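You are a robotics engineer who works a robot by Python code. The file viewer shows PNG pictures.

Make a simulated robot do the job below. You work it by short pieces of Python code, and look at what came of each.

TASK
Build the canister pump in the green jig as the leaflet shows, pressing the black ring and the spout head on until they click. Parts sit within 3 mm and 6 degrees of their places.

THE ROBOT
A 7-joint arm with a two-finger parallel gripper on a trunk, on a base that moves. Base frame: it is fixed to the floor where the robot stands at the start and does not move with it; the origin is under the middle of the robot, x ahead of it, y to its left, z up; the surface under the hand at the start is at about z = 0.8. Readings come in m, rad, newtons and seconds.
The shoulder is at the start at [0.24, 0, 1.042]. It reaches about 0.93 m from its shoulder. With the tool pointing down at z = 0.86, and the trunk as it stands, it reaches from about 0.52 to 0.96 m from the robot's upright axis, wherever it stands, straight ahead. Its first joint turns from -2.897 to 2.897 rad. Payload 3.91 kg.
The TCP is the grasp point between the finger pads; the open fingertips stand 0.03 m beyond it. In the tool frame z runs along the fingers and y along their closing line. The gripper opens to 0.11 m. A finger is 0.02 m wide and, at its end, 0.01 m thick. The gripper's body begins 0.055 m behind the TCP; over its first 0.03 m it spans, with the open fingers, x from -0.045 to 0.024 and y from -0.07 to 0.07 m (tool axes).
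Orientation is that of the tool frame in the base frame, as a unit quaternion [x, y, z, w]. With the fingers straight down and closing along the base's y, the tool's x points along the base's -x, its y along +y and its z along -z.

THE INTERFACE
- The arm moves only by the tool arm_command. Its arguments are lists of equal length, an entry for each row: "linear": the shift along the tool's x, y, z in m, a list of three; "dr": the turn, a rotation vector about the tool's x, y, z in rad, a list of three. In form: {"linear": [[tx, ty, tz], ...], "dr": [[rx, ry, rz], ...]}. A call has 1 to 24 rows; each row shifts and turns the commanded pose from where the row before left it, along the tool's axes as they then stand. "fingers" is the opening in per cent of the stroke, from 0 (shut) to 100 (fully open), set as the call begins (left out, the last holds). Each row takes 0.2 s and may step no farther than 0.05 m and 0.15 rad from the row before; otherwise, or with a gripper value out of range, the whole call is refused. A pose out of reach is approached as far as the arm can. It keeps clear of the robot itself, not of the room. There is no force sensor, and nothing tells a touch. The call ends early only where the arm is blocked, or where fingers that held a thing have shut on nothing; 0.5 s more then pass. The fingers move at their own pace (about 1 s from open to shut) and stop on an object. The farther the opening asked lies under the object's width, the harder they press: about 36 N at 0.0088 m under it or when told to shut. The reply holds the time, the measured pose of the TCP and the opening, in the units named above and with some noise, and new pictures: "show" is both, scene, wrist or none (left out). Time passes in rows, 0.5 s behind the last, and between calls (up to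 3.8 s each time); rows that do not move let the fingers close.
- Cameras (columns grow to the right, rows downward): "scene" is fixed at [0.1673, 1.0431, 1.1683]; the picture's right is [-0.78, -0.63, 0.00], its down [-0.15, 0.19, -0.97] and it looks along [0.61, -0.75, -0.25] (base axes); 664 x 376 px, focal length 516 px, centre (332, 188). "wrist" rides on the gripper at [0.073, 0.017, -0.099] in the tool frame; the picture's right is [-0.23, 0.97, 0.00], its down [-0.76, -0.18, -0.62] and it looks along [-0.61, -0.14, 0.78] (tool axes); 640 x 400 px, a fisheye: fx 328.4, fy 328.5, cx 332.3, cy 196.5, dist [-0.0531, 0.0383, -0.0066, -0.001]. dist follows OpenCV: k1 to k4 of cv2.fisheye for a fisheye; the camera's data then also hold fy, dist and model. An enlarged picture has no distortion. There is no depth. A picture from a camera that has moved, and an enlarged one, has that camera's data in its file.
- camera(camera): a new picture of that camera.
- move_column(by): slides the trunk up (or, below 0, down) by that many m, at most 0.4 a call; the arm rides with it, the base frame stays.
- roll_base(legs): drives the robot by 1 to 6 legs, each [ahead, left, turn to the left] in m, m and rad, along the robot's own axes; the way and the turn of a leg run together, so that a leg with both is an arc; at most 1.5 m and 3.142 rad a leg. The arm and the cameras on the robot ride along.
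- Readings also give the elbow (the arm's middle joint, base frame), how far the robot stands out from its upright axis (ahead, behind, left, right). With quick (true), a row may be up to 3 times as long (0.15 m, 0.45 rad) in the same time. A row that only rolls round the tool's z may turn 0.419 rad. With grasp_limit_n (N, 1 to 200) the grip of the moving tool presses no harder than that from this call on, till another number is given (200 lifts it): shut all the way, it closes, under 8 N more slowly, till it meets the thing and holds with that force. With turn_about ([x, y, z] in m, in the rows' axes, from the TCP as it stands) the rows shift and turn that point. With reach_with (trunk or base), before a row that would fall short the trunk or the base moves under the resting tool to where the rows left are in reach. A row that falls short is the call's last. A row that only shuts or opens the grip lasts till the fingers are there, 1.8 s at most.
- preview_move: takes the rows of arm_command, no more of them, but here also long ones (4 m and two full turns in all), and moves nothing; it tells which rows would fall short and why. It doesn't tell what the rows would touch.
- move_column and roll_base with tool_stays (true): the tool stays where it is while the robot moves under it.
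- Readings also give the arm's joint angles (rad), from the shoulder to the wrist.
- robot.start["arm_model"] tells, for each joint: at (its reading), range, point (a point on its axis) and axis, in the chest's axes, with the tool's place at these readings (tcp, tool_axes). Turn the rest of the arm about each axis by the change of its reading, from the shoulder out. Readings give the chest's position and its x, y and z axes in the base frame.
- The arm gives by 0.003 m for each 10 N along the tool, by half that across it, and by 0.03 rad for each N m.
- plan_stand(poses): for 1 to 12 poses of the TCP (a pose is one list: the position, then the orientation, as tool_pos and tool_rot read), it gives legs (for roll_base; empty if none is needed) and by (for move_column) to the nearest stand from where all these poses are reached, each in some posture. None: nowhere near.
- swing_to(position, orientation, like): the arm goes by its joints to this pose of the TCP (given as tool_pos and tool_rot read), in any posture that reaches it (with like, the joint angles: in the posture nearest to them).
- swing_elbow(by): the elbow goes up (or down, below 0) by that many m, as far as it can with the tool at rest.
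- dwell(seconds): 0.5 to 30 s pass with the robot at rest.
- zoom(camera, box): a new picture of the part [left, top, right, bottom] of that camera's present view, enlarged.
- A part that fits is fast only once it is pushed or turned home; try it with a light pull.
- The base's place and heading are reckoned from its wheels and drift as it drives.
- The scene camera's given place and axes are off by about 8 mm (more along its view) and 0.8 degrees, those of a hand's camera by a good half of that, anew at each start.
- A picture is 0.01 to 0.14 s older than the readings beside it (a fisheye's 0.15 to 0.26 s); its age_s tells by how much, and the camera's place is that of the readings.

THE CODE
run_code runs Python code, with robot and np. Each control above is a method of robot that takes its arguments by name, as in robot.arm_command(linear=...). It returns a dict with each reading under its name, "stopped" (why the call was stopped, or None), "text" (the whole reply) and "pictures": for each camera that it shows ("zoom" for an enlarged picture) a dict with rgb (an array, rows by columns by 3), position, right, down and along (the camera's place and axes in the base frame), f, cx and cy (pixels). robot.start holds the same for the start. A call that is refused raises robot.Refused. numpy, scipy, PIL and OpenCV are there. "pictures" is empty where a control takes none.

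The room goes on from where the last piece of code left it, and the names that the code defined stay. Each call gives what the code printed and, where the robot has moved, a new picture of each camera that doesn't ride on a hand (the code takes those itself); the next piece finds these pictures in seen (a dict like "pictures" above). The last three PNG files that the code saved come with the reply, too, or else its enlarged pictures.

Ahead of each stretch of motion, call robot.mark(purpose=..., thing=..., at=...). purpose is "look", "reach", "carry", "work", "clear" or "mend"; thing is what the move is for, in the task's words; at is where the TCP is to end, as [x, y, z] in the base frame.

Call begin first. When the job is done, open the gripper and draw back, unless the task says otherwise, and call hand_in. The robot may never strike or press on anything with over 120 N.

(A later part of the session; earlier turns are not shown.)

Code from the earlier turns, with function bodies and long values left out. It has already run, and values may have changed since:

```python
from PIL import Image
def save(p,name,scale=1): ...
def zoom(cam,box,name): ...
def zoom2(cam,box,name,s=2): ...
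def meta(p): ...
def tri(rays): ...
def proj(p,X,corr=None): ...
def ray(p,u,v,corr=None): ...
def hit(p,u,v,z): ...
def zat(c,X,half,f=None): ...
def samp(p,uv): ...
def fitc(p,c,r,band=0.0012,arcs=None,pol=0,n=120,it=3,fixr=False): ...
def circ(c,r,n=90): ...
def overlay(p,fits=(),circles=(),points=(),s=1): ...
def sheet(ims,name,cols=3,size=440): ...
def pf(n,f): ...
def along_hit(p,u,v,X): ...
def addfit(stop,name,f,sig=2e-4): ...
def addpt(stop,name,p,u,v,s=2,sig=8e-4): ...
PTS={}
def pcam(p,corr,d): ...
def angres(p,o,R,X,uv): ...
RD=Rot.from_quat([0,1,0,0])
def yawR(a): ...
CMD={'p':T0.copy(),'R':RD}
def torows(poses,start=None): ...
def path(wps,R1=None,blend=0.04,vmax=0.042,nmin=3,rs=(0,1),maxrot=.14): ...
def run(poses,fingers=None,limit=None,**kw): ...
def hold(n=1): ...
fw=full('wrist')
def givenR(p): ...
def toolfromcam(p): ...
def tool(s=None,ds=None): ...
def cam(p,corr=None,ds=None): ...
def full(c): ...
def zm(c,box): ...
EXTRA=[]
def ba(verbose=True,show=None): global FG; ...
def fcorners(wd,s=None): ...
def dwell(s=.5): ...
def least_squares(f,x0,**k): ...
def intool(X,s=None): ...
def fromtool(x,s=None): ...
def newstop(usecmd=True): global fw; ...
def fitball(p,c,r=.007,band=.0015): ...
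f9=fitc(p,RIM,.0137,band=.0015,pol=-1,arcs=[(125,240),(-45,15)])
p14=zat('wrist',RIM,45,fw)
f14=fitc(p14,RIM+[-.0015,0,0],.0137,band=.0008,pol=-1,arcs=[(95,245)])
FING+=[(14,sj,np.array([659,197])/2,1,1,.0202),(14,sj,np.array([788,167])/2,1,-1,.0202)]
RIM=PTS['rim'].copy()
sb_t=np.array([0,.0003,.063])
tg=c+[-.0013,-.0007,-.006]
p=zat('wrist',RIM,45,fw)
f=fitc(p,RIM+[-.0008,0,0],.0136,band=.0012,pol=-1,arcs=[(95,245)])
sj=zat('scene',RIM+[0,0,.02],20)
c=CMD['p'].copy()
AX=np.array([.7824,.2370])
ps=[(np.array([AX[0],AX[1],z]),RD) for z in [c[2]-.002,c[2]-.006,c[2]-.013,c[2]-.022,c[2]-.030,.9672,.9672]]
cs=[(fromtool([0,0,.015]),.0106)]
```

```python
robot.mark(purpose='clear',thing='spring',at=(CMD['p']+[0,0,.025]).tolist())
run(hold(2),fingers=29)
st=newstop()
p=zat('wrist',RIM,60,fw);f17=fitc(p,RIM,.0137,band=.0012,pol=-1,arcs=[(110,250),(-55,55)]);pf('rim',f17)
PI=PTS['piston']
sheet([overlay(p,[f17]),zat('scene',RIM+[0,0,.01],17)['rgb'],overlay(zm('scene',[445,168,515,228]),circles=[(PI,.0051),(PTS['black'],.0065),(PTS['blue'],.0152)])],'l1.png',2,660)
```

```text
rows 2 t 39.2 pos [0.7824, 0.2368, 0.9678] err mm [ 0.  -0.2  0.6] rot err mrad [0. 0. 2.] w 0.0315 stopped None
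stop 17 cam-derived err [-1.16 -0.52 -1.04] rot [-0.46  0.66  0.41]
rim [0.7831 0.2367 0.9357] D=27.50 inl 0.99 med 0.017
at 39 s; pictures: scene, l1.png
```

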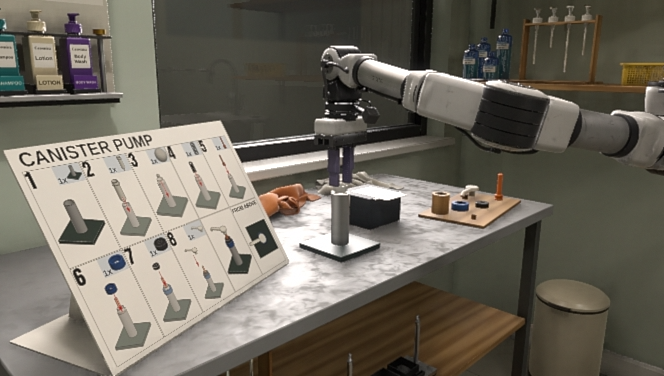

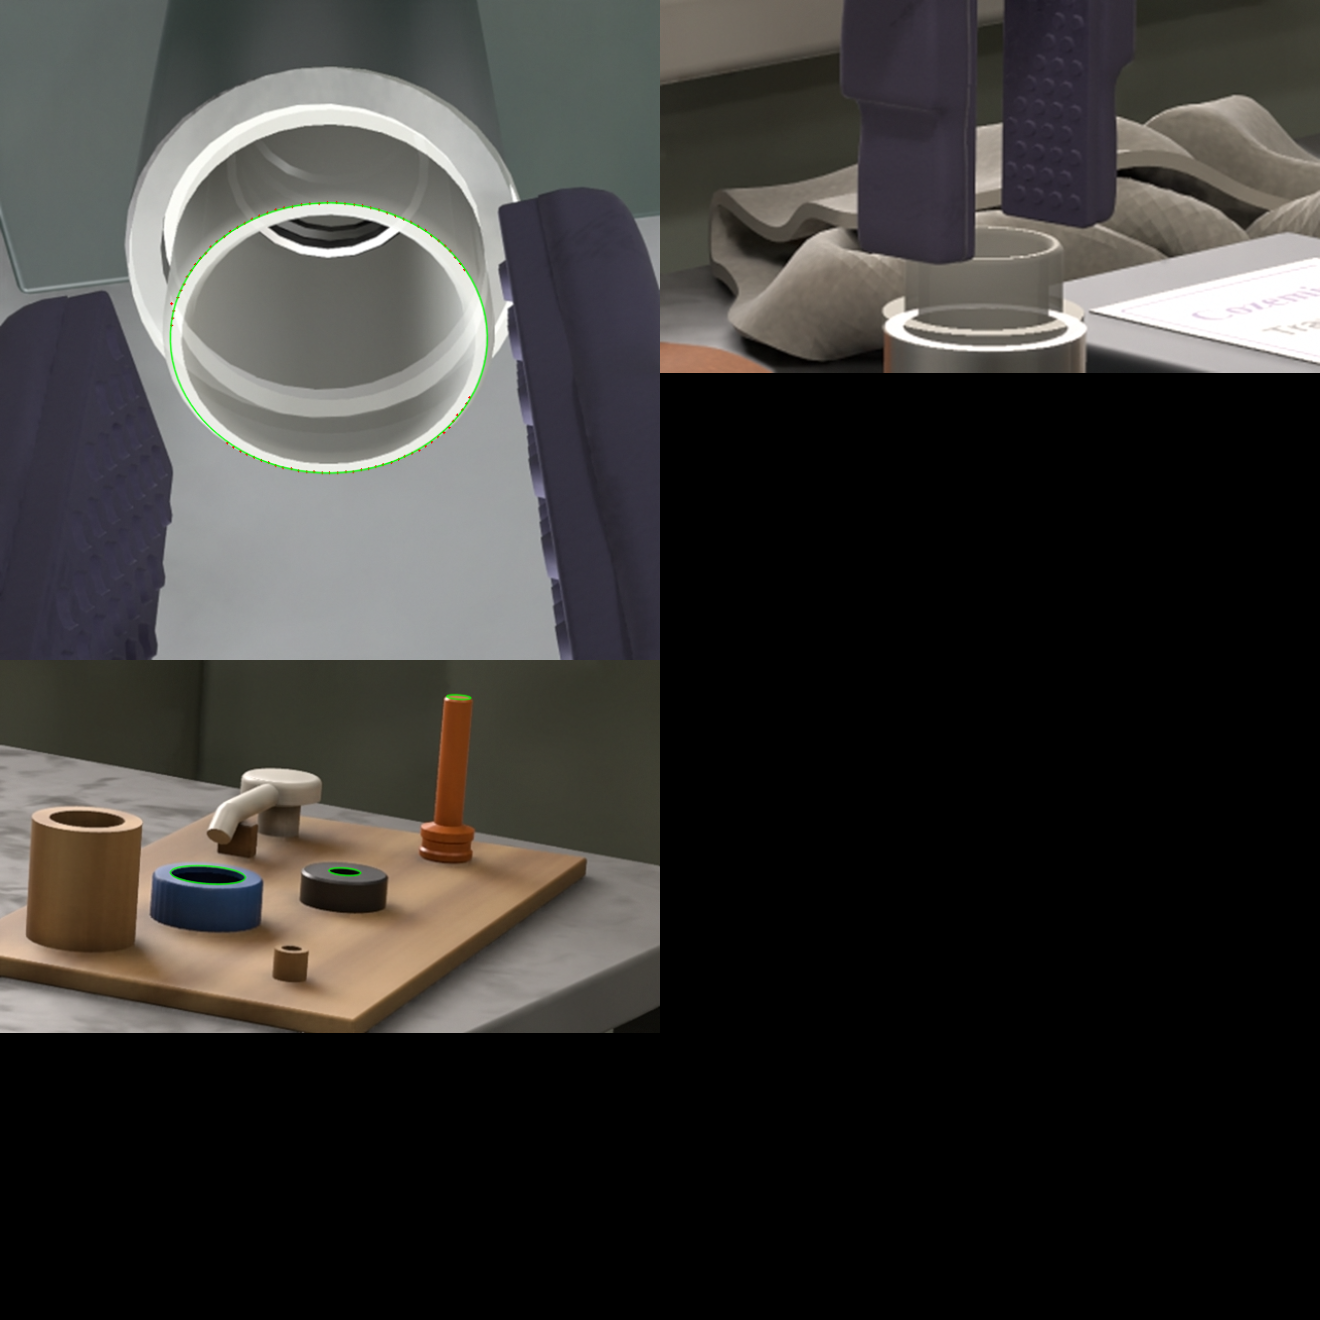

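```python
print('rim in tool',intool(f17['c']))
for z in (.898,.902,.906): print(z,np.linalg.norm(hit(p,329*640/660,257*640/660,z)[:2]-f17['c'][:2]))
sf17=zat('scene',RIM+[0,0,.01],17)
addfit(17,'rim',f17,3e-4)
c=CMD['p'].copy();tg=np.array([PI[0],PI[1]+.0005,PI[2]+.045])
robot.mark(purpose='reach',thing='orange piston',at=[PI[0],PI[1],.891])
ps=path([c+[0,0,.03],tg+[0,0,.05],tg],blend=[(.024,.06),(.08,.038)])
run(ps+[ps[-1]]*2)
st=newstop();save(fw,'l1.png',2)
p=zat('wrist',PI-[0,0,.02],55,fw);Image.fromarray(overlay(p,circles=[(PI,.0051),(PI*[1,1,0]+[0,0,.822],.0116)],s=1.5)).save('l2.png')
Image.fromarray(overlay(sf17,points=fcorners(.0317,17),s=2)).save('l3.png')
```

```text
rim in tool [-0.001   0.0001  0.0313]
0.898 0.012470369085507567
0.902 0.01022199753957568
0.906 0.007973627190170404
rows 21 t 43.5 pos [0.6771, -0.3504, 0.9279] err mm [ 0.41  0.61 -0.33] rot err mrad [0. 0. 2.] w 0.0315 stopped None
stop 18 cam-derived err [-0.91 -0.13  0.03] rot [-0.56  0.68  2.94]
at 44 s; pictures: scene, l1.png, l2.png, l3.png
```

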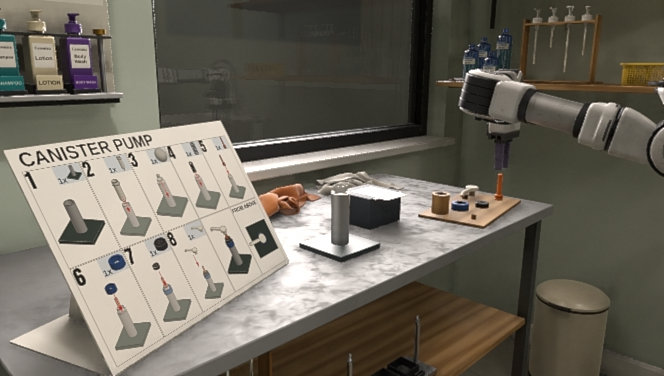

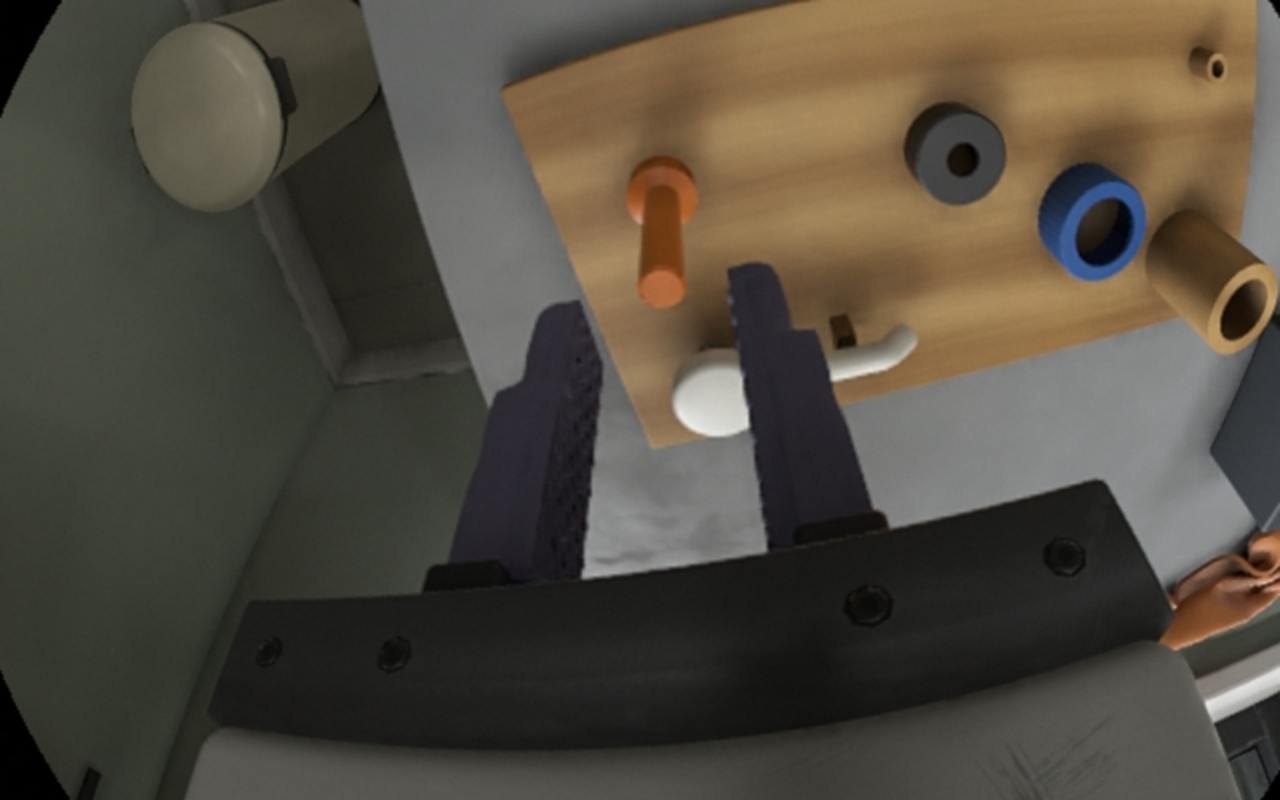

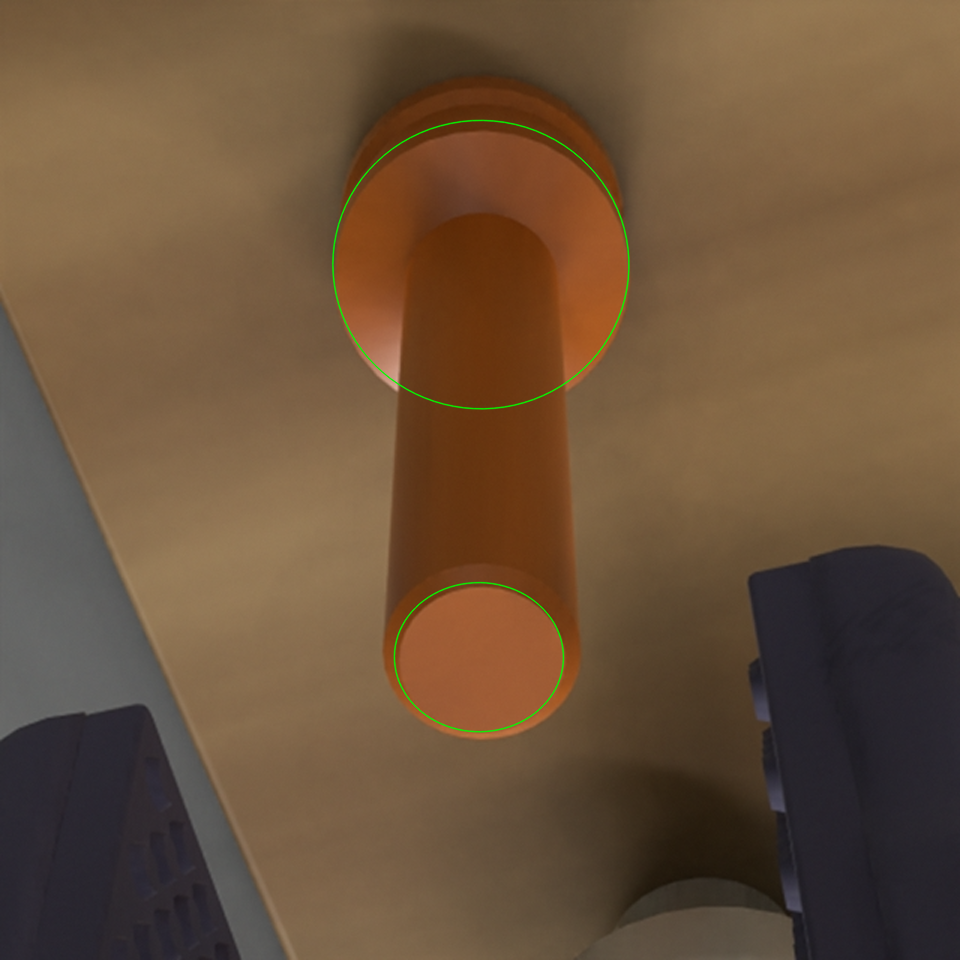

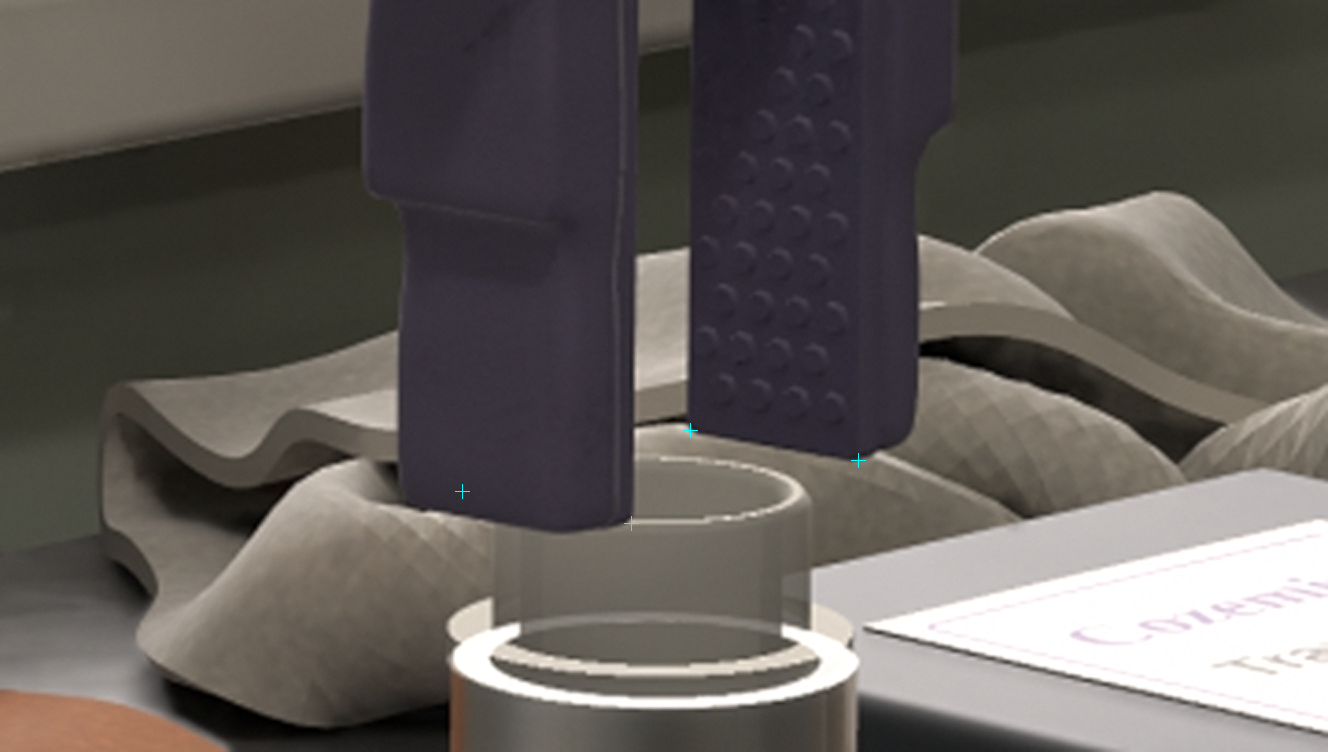

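```python
FING+=[(17,sf17,np.array([633,523])/2,1,1,.0317),(17,sf17,np.array([859,459])/2,1,-1,.0317),(17,sf17,np.array([689,429])/2,-1,-1,.0317)]
F18={}
for k,(r,h,band) in {'piston':(.0051,25,.0006),'black':(.0065,25,.0015),'blue':(.0152,30,.0015),'stand':(.0039,20,.0015),'holder':(.0151,17,.0015)}.items():
    p=zat('wrist',PTS[k],h,fw);f=fitc(p,PTS[k]+[.0002,.0002,0],r,band=band);F18[k]=f;pf(k,f)
    if f['inl']>.7: addfit(18,k,f,4e-4 if k=='piston' else 2e-4)
psp18=zm('wrist',[330,140,470,225])
ba(show=['rim','jig','piston','blue','black'])
PI=PTS['piston'];RIM=PTS['rim'].copy()
off=fromtool([0,0,.02])+[0,0,.02]-CMD['p'];print(off)
tg=np.array([PI[0],PI[1],PI[2]+.008])-off
run(path([tg],vmax=.013),fingers=21)
r=run(hold(1),fingers=0,limit=15)
st=newstop()
p=zat('wrist',PI-[0,0,.025],70,fw)
cs=[(fromtool([0,0,.008]),.0051),(fromtool([0,0,.008])-[0,0,.060],.0116)]
sheet([overlay(p,circles=cs),overlay(zat('scene',PI-[0,0,.035],18),circles=cs)],'l1.png',2,660)
```

```text
piston [ 0.6772 -0.3514  0.8832] D=10.40 inl 0.68 med 0.073
black [ 0.6808 -0.247   0.8227] D=13.07 inl 1.00 med 0.009
blue [ 0.7146 -0.1853  0.8277] D=30.23 inl 0.98 med 0.011
stand [ 0.6502 -0.1243  0.8211] D=7.81 inl 1.00 med 0.015
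holder [ 0.7401 -0.1235  0.8592] D=30.13 inl 1.00 med 0.025
 fing 11 scene 1 1 [ 0.  -0.3  0. ]
 fing 11 scene 1 -1 [-0.16  0.34  0.04]
 fing 14 scene 1 1 [-0.32 -0.2  -0.  ]
 fing 14 scene 1 -1 [-0.52 -0.08  0.01]
cost 26.86372176402253 [0.0098 0.001 ]
wrist [ 0.4927 -5.4226 -0.3967 -0.8652 -0.4613  4.7516] +- [0.21 0.33 0.28 2.09 1.16 1.03]
scene [ 6.7001  2.6859  1.8703 20.371   4.4157 -9.2502] +- [1.62 1.97 2.13 1.84 1.46 1.68]
stop 0 [-0.44  0.18 -0.41  0.11  0.61  0.18] tool-cmd [-0.51 -0.26 -0.21]
stop 1 [ 0.  0. -0. -0. -0.  0.] tool-cmd [-0.03 -0.52  0.22]
stop 2 [-0.45  0.5  -0.12  0.76  0.    0.24] tool-cmd [-0.46 -0.    0.08]
stop 4 [-0.28 -0.45  0.03 -1.61  0.57 -0.19] tool-cmd [-0.33 -1.17 -0.76]
stop 6 [ 0.82 -0.56 -0.09  0.67 -0.05 -0.65] tool-cmd [ 0.76 -1.03 -0.42]
stop 9 [-0.28  0.11 -0.18  0.01  0.01 -0.  ] tool-cmd [-0.16 -0.33 -0.63]
stop 11 [ 0.08  0.13 -0.01 -0.49 -0.04  0.81] tool-cmd [-0.32 -0.58  0.74]
stop 14 [ 1.22  0.04  0.58  0.31 -0.66  0.04] tool-cmd [1.4  0.06 0.94]
stop 17 [-0.35  0.09  0.06 -0.08  0.03  0.07] tool-cmd [-0.65 -0.31 -0.07]
stop 18 [-0.27  0.01  0.16  0.3  -0.2  -0.58] tool-cmd [-0.47 -0.19  0.12]
rim [0.7827 0.2367 0.9358] [0.42 0.4  0.43]
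jig [0.7825 0.2365 0.9198] [0.43 0.42 0.43]
piston [ 0.6768 -0.3515  0.8831] [0.49 0.49 0.52]
blue [ 0.7146 -0.185   0.8276] [0.41 0.37 0.42]
black [ 0.6807 -0.2468  0.8226] [0.44 0.4  0.45]
[-0.0005 -0.0002  0.0001]
rows 5 t 45.3 pos [0.6776, -0.3523, 0.8905] err mm [ 0.35 -1.01 -0.49] rot err mrad [2. 2. 2.] w 0.0224 stopped None
rows 1 t 46.3 pos [0.6776, -0.3523, 0.8905] err mm [ 0.35 -1.01 -0.49] rot err mrad [2. 2. 2.] w 0.0107 stopped None
stop 19 cam-derived err [-0.81  0.22 -0.06] rot [2.31 3.09 2.69]
at 46 s; pictures: scene, l1.png
```

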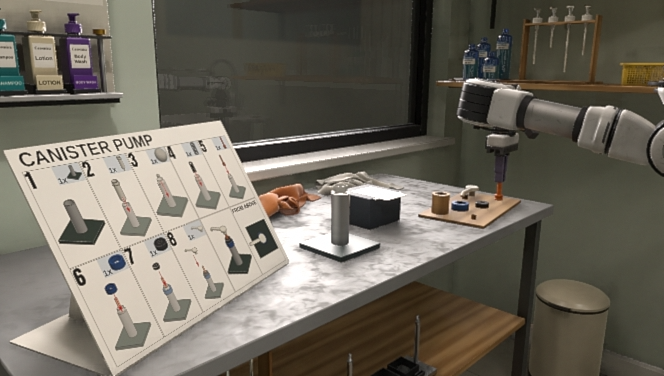

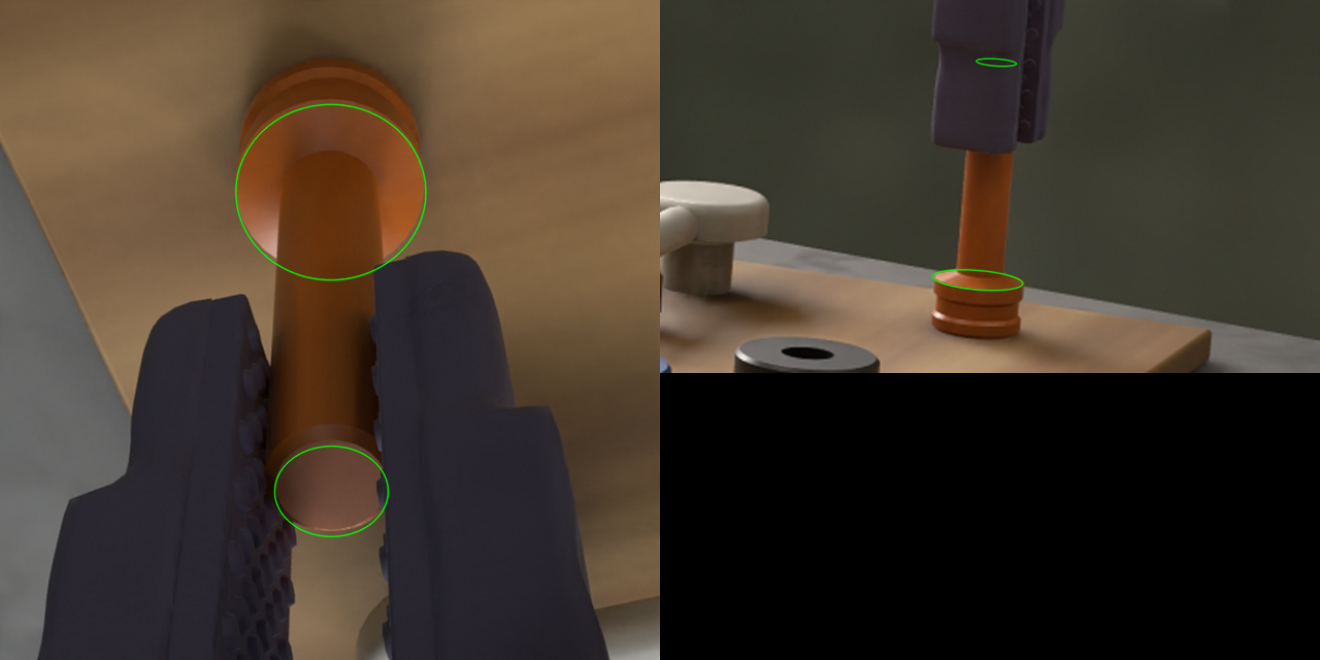

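```python
AX=np.array([.7831,.2371])
c=CMD['p'].copy();tg=np.array([AX[0],AX[1],RIM[2]+.082+.005])
robot.mark(purpose='carry',thing='orange piston',at=[AX[0],AX[1],.984])
ps=path([[c[0],c[1],.99],tg+[0,0,.03],tg],blend=[(.08,.1),(.07,.024)],vmax=.042)
run(ps+[ps[-1]]*3)
st=newstop()
pw=zat('wrist',RIM+[0,0,.008],45,fw);sj=zat('scene',RIM+[0,0,.025],20)
cs=[(fromtool([0,0,z]),.0116) for z in (.068,.081)]+[(RIM,.0137)]
Image.fromarray(overlay(pw,circles=cs,s=1.5)).save('l1.png');Image.fromarray(overlay(sj,circles=cs,points=fcorners(.0107),s=2)).save('l2.png')
```

```text
rows 23 t 51.0 pos [0.7829, 0.2361, 1.0229] err mm [-0.2  -1.    0.15] rot err mrad [2. 2. 2.] w 0.0107 stopped None
stop 20 cam-derived err [-0.18 -1.49 -0.35] rot [2.19 2.24 2.65]
at 51 s; pictures: scene, l1.png, l2.png
```

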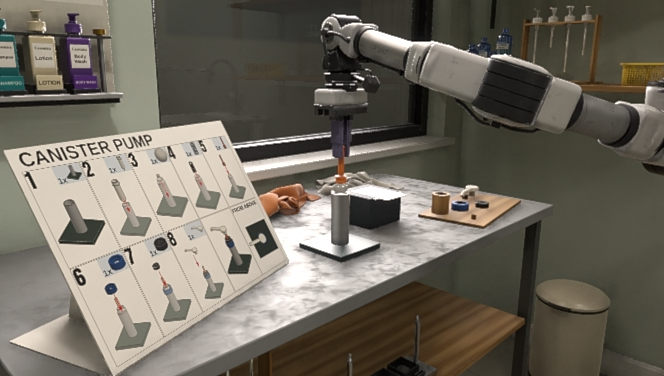

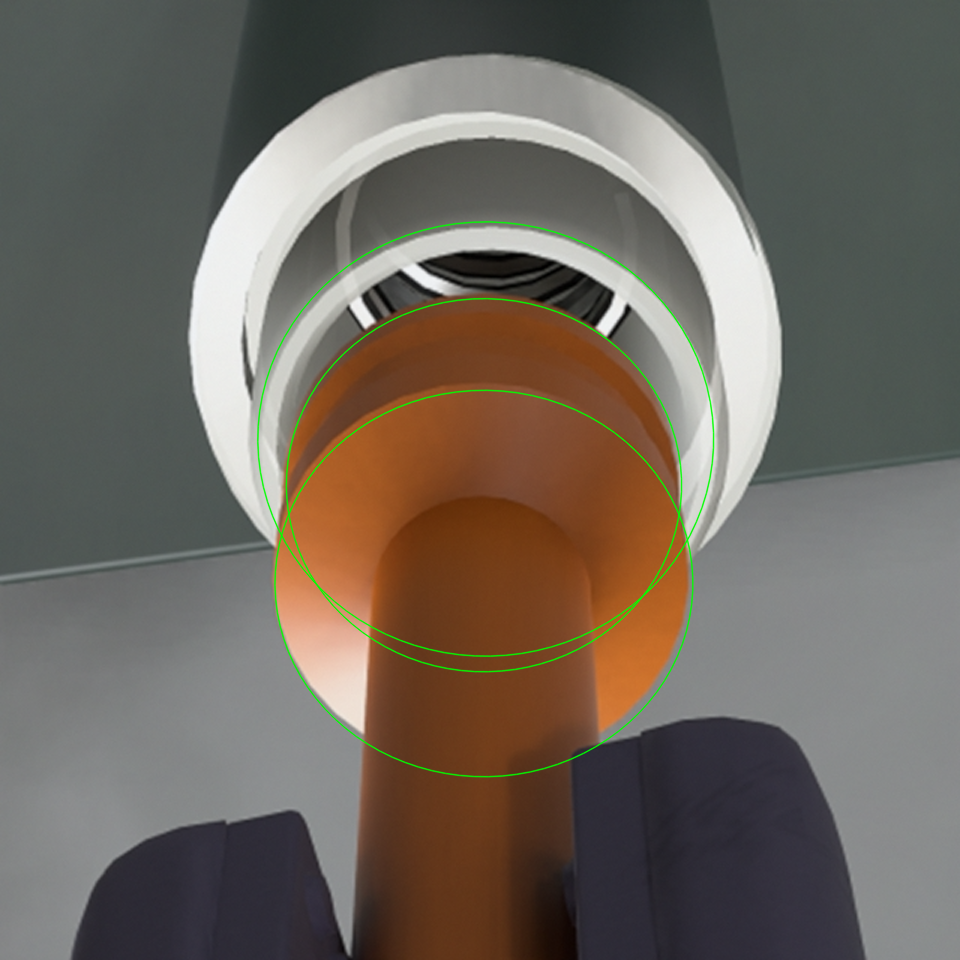

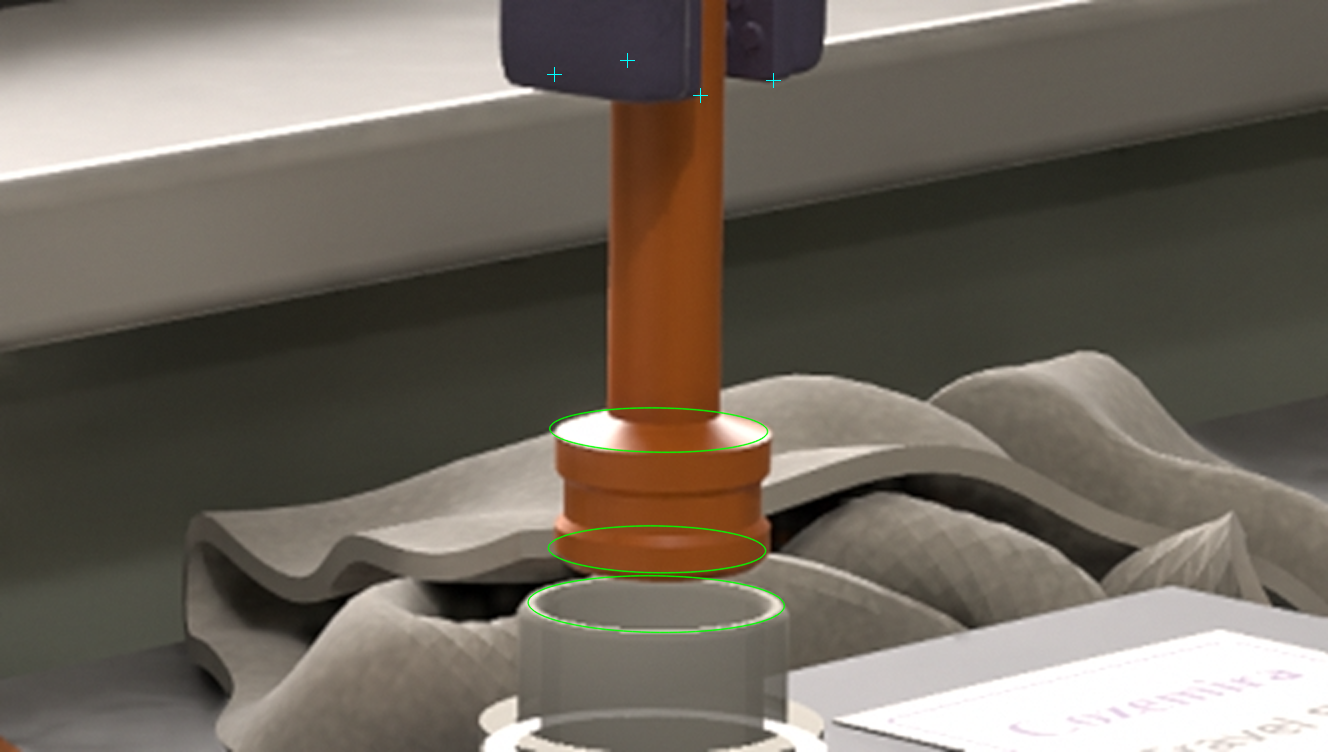

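```python
c=CMD['p'].copy();A2=AX+[.00075,.0002]
ps=[(np.array([A2[0],A2[1],z]),RD) for z in [c[2]-.0015,c[2]-.004,c[2]-.008,c[2]-.014,c[2]-.022,c[2]-.030,c[2]-.036,.9835,.9835]]
run(ps)
st=newstop()
pw=zat('wrist',RIM+[0,0,.02],60,fw);sj=zat('scene',RIM+[0,0,.015],20)
cs=[(fromtool([0,0,.008]),.0051)]+[(RIM,.0137)]
Image.fromarray(overlay(pw,circles=cs,s=1)).save('l1.png');Image.fromarray(overlay(sj,circles=cs,points=fcorners(.0107),s=2)).save('l2.png')
```

```text
rows 9 t 52.9 pos [0.7847, 0.2366, 0.9853] err mm [ 0.85 -0.7   1.8 ] rot err mrad [ 2. -2.  2.] w 0.0107 stopped None
stop 21 cam-derived err [-2.89 -0.17  1.48] rot [ 0.92 -1.32  1.93]
at 53 s; pictures: scene, l1.png, l2.png
```

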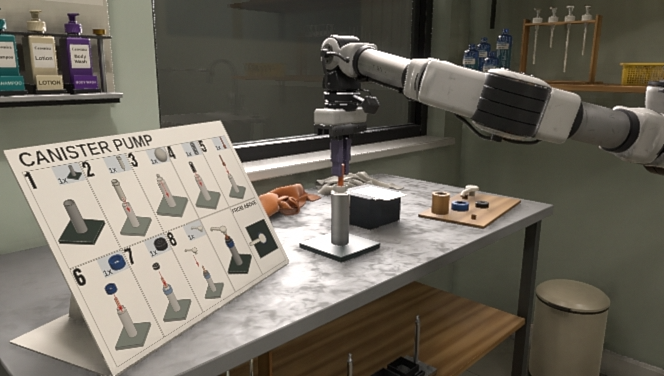

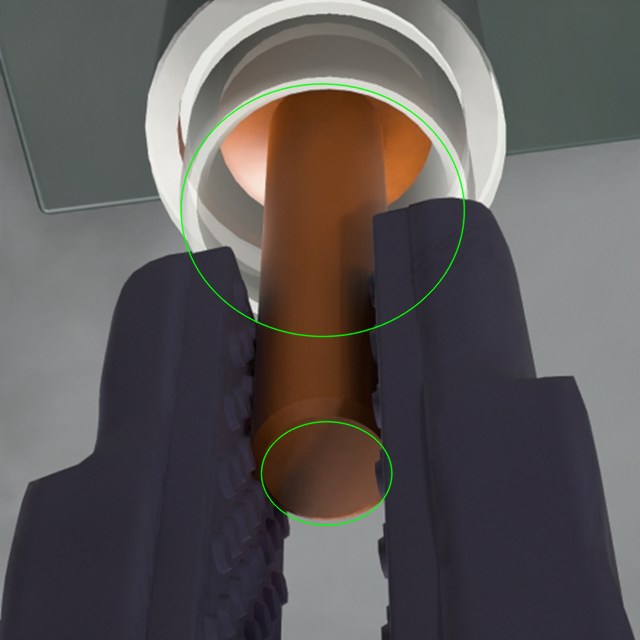

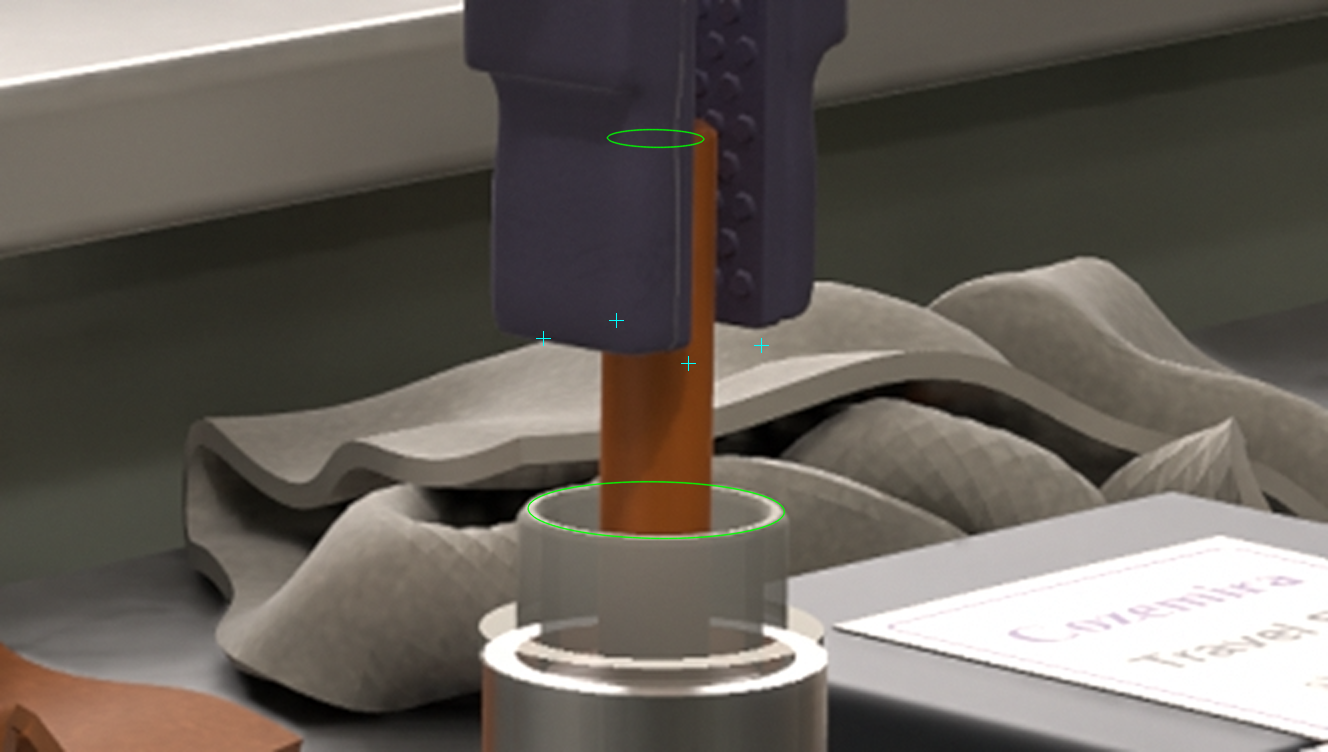

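```python
c=CMD['p'].copy()
robot.mark(purpose='clear',thing='orange piston',at=(c+[0,0,.045]).tolist())
run([(c+[0,0,.002],RD)]*2,fingers=54)
BL=PTS['blue'];RBL=yawR(np.radians(20));c=CMD['p'].copy()
tg=np.array([BL[0]+.0002,BL[1]+.0005,.885])
robot.mark(purpose='reach',thing='blue cap',at=[BL[0],BL[1],.843])
ps=path([c+[0,0,.055],tg+[0,0,.085],tg],R1=RBL,blend=[(.028,.06),(.08,.05)],rs=(.12,.85))
run(ps+[ps[-1]]*2)
st=newstop();save(fw,'l1.png',2)
sj=zat('scene',RIM+[0,0,.015],20);Image.fromarray(overlay(sj,circles=[(RIM,.0137),(RIM+[0,0,.042],.0051)],s=2)).save('l2.png')
```

```text
rows 2 t 54.0 pos [0.7848, 0.2366, 0.9852] err mm [ 0.95 -0.7  -0.3 ] rot err mrad [2. 0. 2.] w 0.06 stopped None
rows 18 t 57.7 pos [0.7143, -0.1851, 0.8829] err mm [-0.53 -0.6  -2.1 ] rot err mrad [ 1.6  2.3 -1.3] w 0.06 stopped None
stop 22 cam-derived err [-1.32 -1.03 -1.  ] rot [ 4.79  0.59 -1.5 ]
at 58 s; pictures: scene, l1.png, l2.png
```

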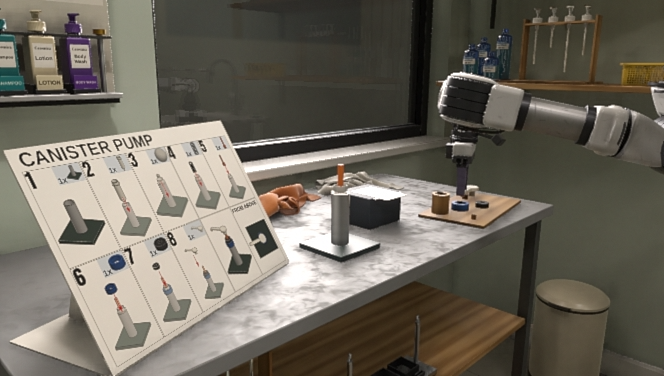

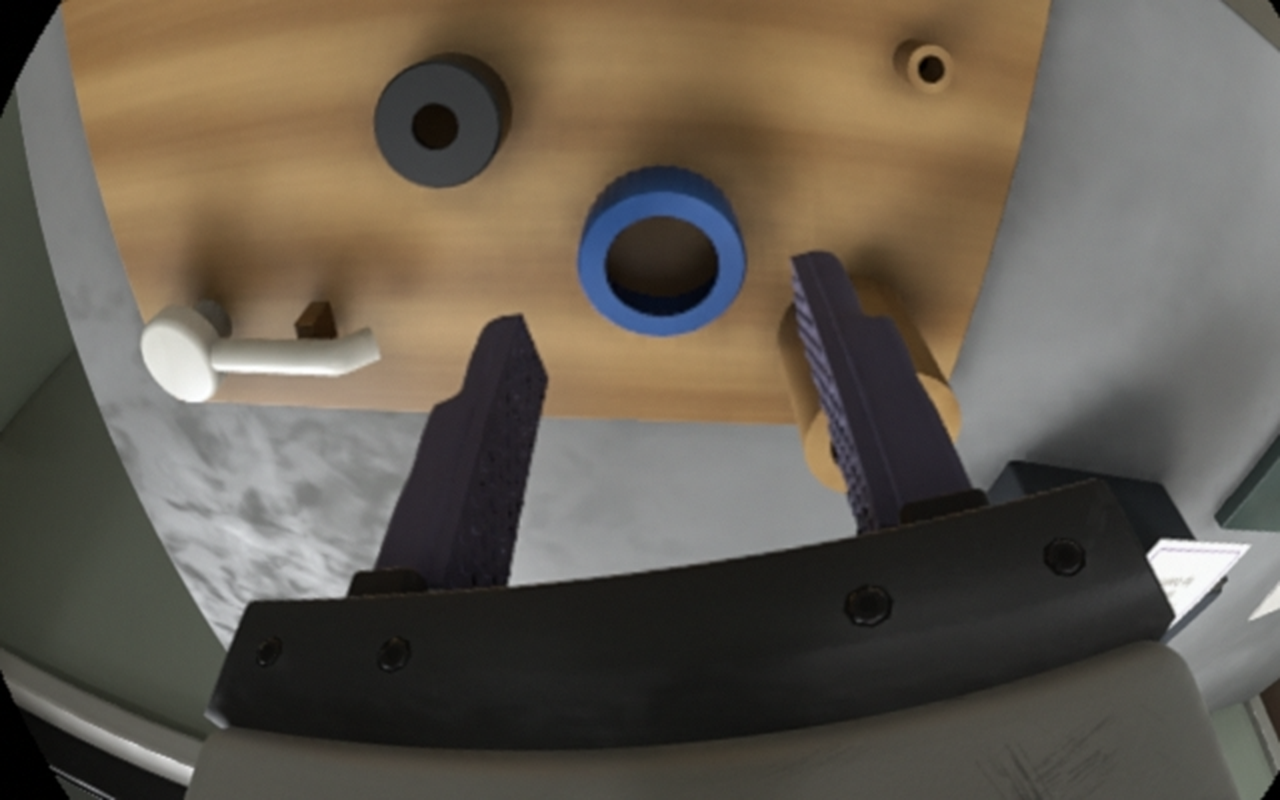

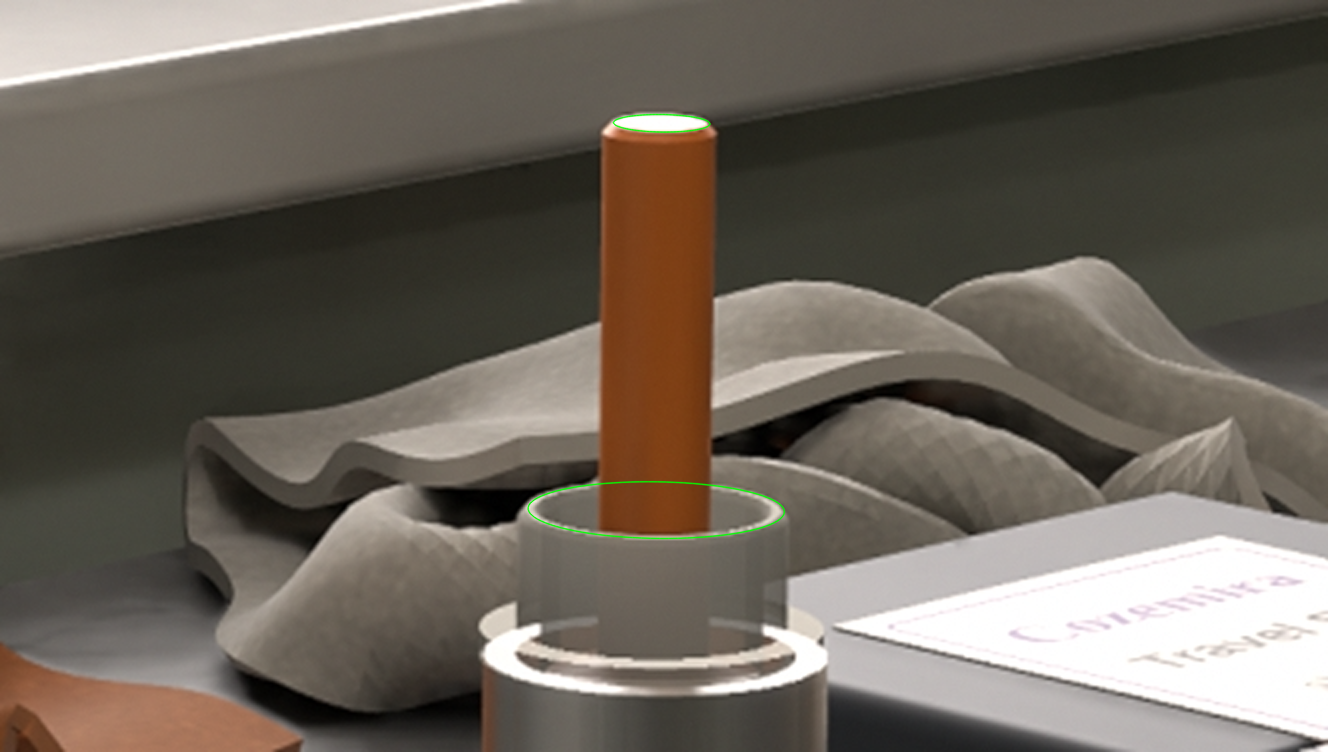

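```python
sj22=sj
F22={}
for k,(r,h,band) in {'black':(.0065,25,.0015),'blue':(.0152,45,.0015),'stand':(.0039,20,.0015)}.items():
    p=zat('wrist',PTS[k],h,fw);f=fitc(p,PTS[k],r,band=band);F22[k]=f;pf(k,f)
    if f['inl']>.7: addfit(22,k,f,2e-4)
psp22=zm('wrist',[62,130,200,220])
ba(show=['rim','blue','black'])
BL=PTS['blue']
off=fromtool([0,0,.02])+[0,0,.02]-CMD['p'];print(off)
tg=np.array([BL[0],BL[1],.843])-off
assert np.linalg.norm(F22['blue']['c']-BL)<.002 and F22['blue']['inl']>.8
run(path([tg],vmax=.014))
r=run(hold(1),fingers=0,limit=15)
st=newstop()
p=zat('wrist',BL,75,fw);f=fitc(p,BL,.0152,arcs=[(-60,60),(100,260)]);pf('blue',f);blue_t=intool(f['c']);print(blue_t)
sheet([overlay(p,[f]),zat('scene',BL,18)['rgb'],psp22['rgb'],psp18['rgb']],'l1.png',2,640)
```

```text
black [ 0.6815 -0.2465  0.8226] D=13.10 inl 0.99 med 0.007
blue [ 0.7154 -0.1847  0.8276] D=30.36 inl 0.98 med 0.007
stand [ 0.651  -0.1236  0.821 ] D=7.85 inl 1.00 med 0.010
 fing 11 scene 1 1 [ 0.  -0.3  0. ]
 fing 11 scene 1 -1 [-0.16  0.34  0.04]
 fing 14 scene 1 1 [-0.32 -0.2  -0.  ]
 fing 14 scene 1 -1 [-0.52 -0.07  0.01]
cost 27.424540482657207 [0.0098 0.001 ]
wrist [ 0.4723 -5.4486 -0.3928 -1.0223 -0.3083  4.6804] +- [0.2  0.31 0.28 2.01 1.14 1.02]
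scene [ 6.8626  2.6755  1.9868 20.3953  4.2265 -9.1436] +- [1.61 1.91 2.11 1.78 1.44 1.66]
stop 0 [-0.37  0.19 -0.46  0.11  0.57  0.19] tool-cmd [-0.44 -0.25 -0.26]
stop 1 [ 0.  0. -0.  0.  0.  0.] tool-cmd [-0.03 -0.52  0.22]
stop 2 [-0.35  0.55 -0.13  0.77 -0.03  0.24] tool-cmd [-0.36  0.05  0.07]
stop 4 [-0.27 -0.43  0.05 -1.59  0.55 -0.17] tool-cmd [-0.31 -1.16 -0.75]
stop 6 [ 0.96 -0.51 -0.09  0.6  -0.13 -0.68] tool-cmd [ 0.9  -0.98 -0.41]
stop 9 [-0.24  0.12 -0.16  0.01  0.01 -0.  ] tool-cmd [-0.13 -0.32 -0.61]
stop 11 [ 0.18  0.16 -0.01 -0.43 -0.05  0.85] tool-cmd [-0.21 -0.54  0.74]
stop 14 [ 1.24  0.06  0.6   0.31 -0.66  0.04] tool-cmd [1.42 0.07 0.96]
stop 17 [-0.32  0.1   0.09 -0.08  0.03  0.07] tool-cmd [-0.62 -0.29 -0.04]
stop 18 [-0.14  0.06  0.16  0.26 -0.24 -0.61] tool-cmd [-0.34 -0.14  0.12]
stop 22 [-0.65 -0.26 -0.02 -0.04  0.18  0.04] tool-cmd [-1.06 -0.82 -0.53]
rim [0.7827 0.2367 0.9358] [0.42 0.4  0.43]
blue [ 0.7148 -0.1849  0.8276] [0.38 0.34 0.39]
black [ 0.6808 -0.2468  0.8226] [0.41 0.37 0.42]
[-0.0011 -0.0007 -0.0005]
rows 5 t 59.0 pos [0.716, -0.1854, 0.8422] err mm [ 0.16 -1.18 -1.33] rot err mrad [ 1.6  2.3 -3.3] w 0.06 stopped None
rows 1 t 60.6 pos [0.716, -0.1842, 0.8422] err mm [ 0.16  0.02 -1.33] rot err mrad [ 1.6  2.3 -3.3] w 0.0447 stopped None
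stop 23 cam-derived err [-1.71 -0.47 -1.99] rot [ 3.79  1.36 -2.19]
blue [ 0.7145 -0.1847  0.8276] D=30.30 inl 0.98 med 0.009
[0.0009 0.0002 0.0153]
at 61 s; pictures: scene, l1.png
```

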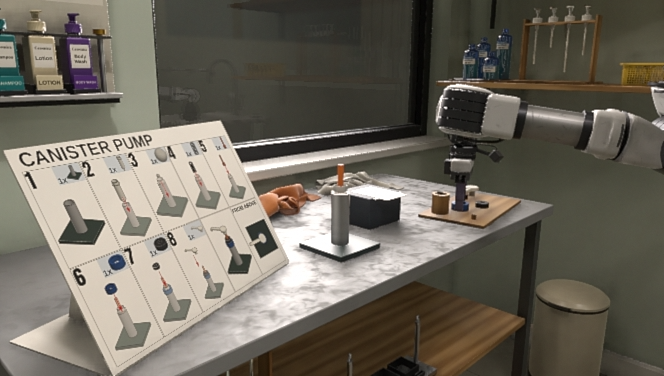

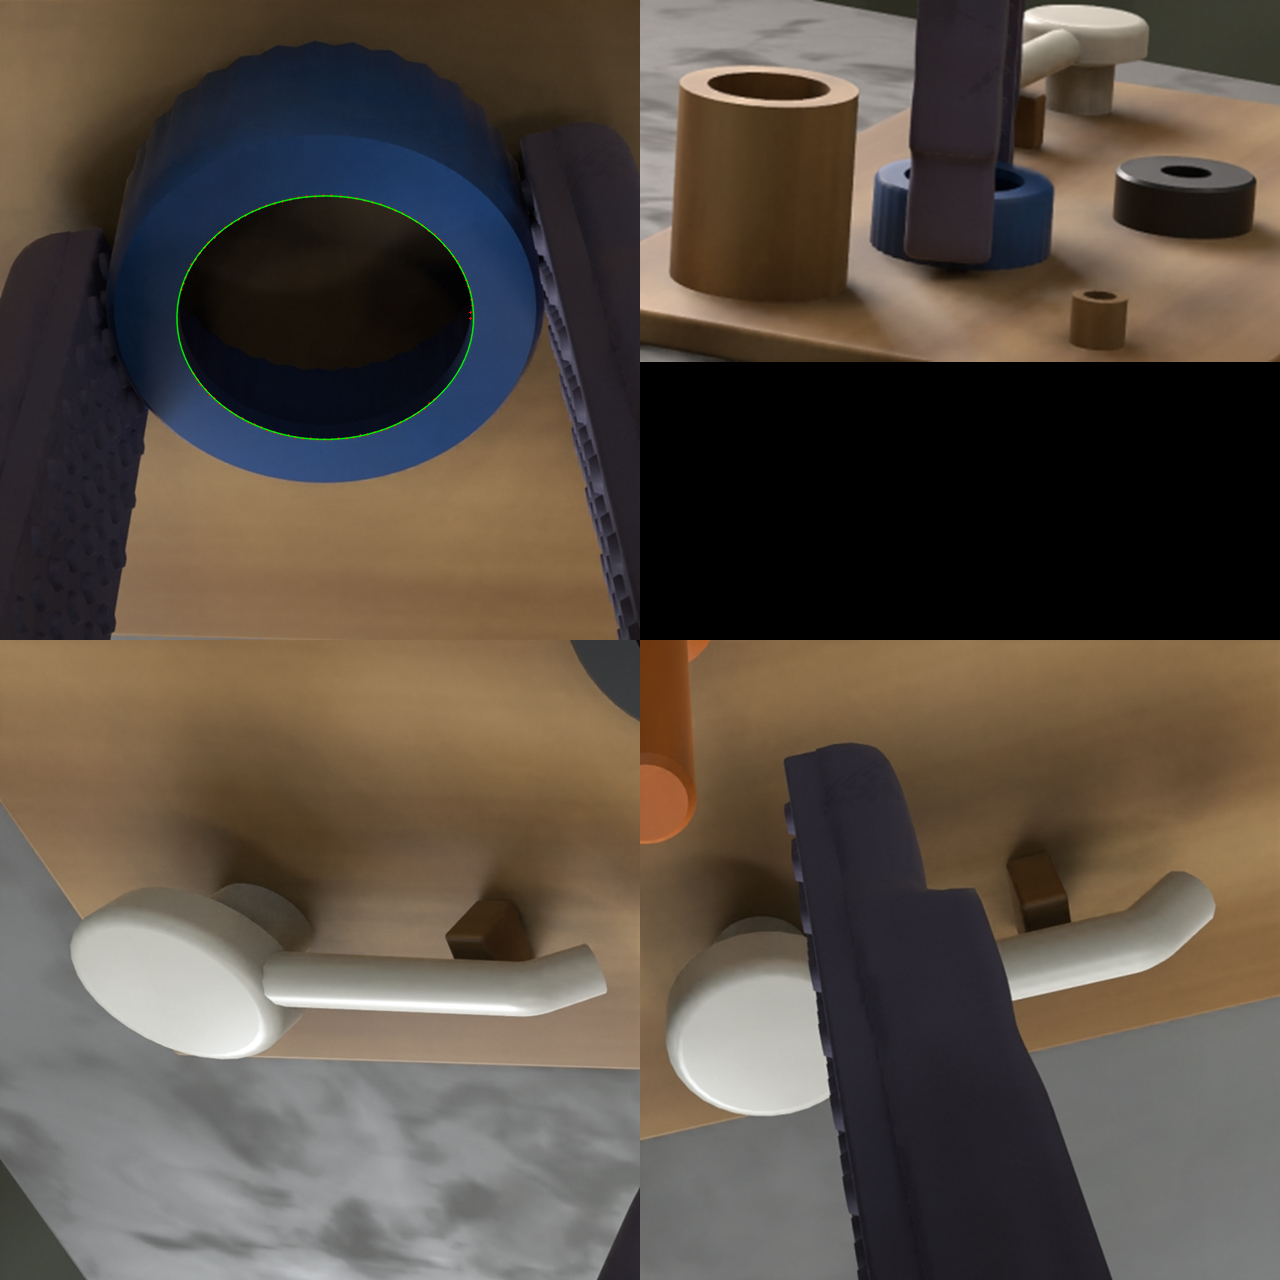

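```python
blue_t=np.array([.0008,.0002,.0155])
AX=np.array([.7833,.2371])
c=CMD['p'].copy();tg=np.array([AX[0]+blue_t[0],AX[1]-blue_t[1],.962])
robot.mark(purpose='carry',thing='blue cap',at=[tg[0],tg[1],.9415])
ps=path([[c[0],c[1],.99],[tg[0],tg[1],1.05],[tg[0],tg[1],1.02]],R1=RD,blend=[(.08,.1),(.07,.026)],rs=(.15,.85),vmax=.042)
ps=ps[:-1]+[(np.array([tg[0],tg[1],z]),RD) for z in (1.016,1.003,.989,.976,.966,.962)]
print(len(ps),[np.round(p[0],3) for p in ps[-10:]])
ps=(ps+[ps[-1]]*2)[:24]
assert abs(ps[-1][0][2]-.962)<1e-6
run(ps)
if np.linalg.norm(ps[-1][0]-ps[-2][0])>0: dwell()
st=newstop()
pw=zat('wrist',RIM+[0,0,.008],75,fw);sj=zat('scene',RIM+[0,0,.01],20)
cs=[(fromtool(blue_t),.0152),(RIM,.0137),(RIM+[0,0,.042],.0051)]
Image.fromarray(overlay(pw,circles=cs,s=1.5)).save('l1.png');Image.fromarray(overlay(sj,circles=cs,points=fcorners(.0447),s=2)).save('l2.png')
```

```text
22 [array([0.77 , 0.15 , 1.038]), array([0.776, 0.188, 1.042]), array([0.781, 0.22 , 1.041]), array([0.784, 0.236, 1.028]), array([0.784, 0.237, 1.016]), array([0.784, 0.237, 1.003]), array([0.784, 0.237, 0.989]), array([0.784, 0.237, 0.976]), array([0.784, 0.237, 0.966]), array([0.784, 0.237, 0.962])]
rows 24 t 65.5 pos [0.7843, 0.2365, 0.9604] err mm [ 0.2 -0.4 -1.6] rot err mrad [-4.  0.  2.] w 0.0449 stopped None
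stop 24 cam-derived err [-1.86 -0.17  0.17] rot [-1.99  0.93  1.8 ]
at 66 s; pictures: scene, l1.png, l2.png
```

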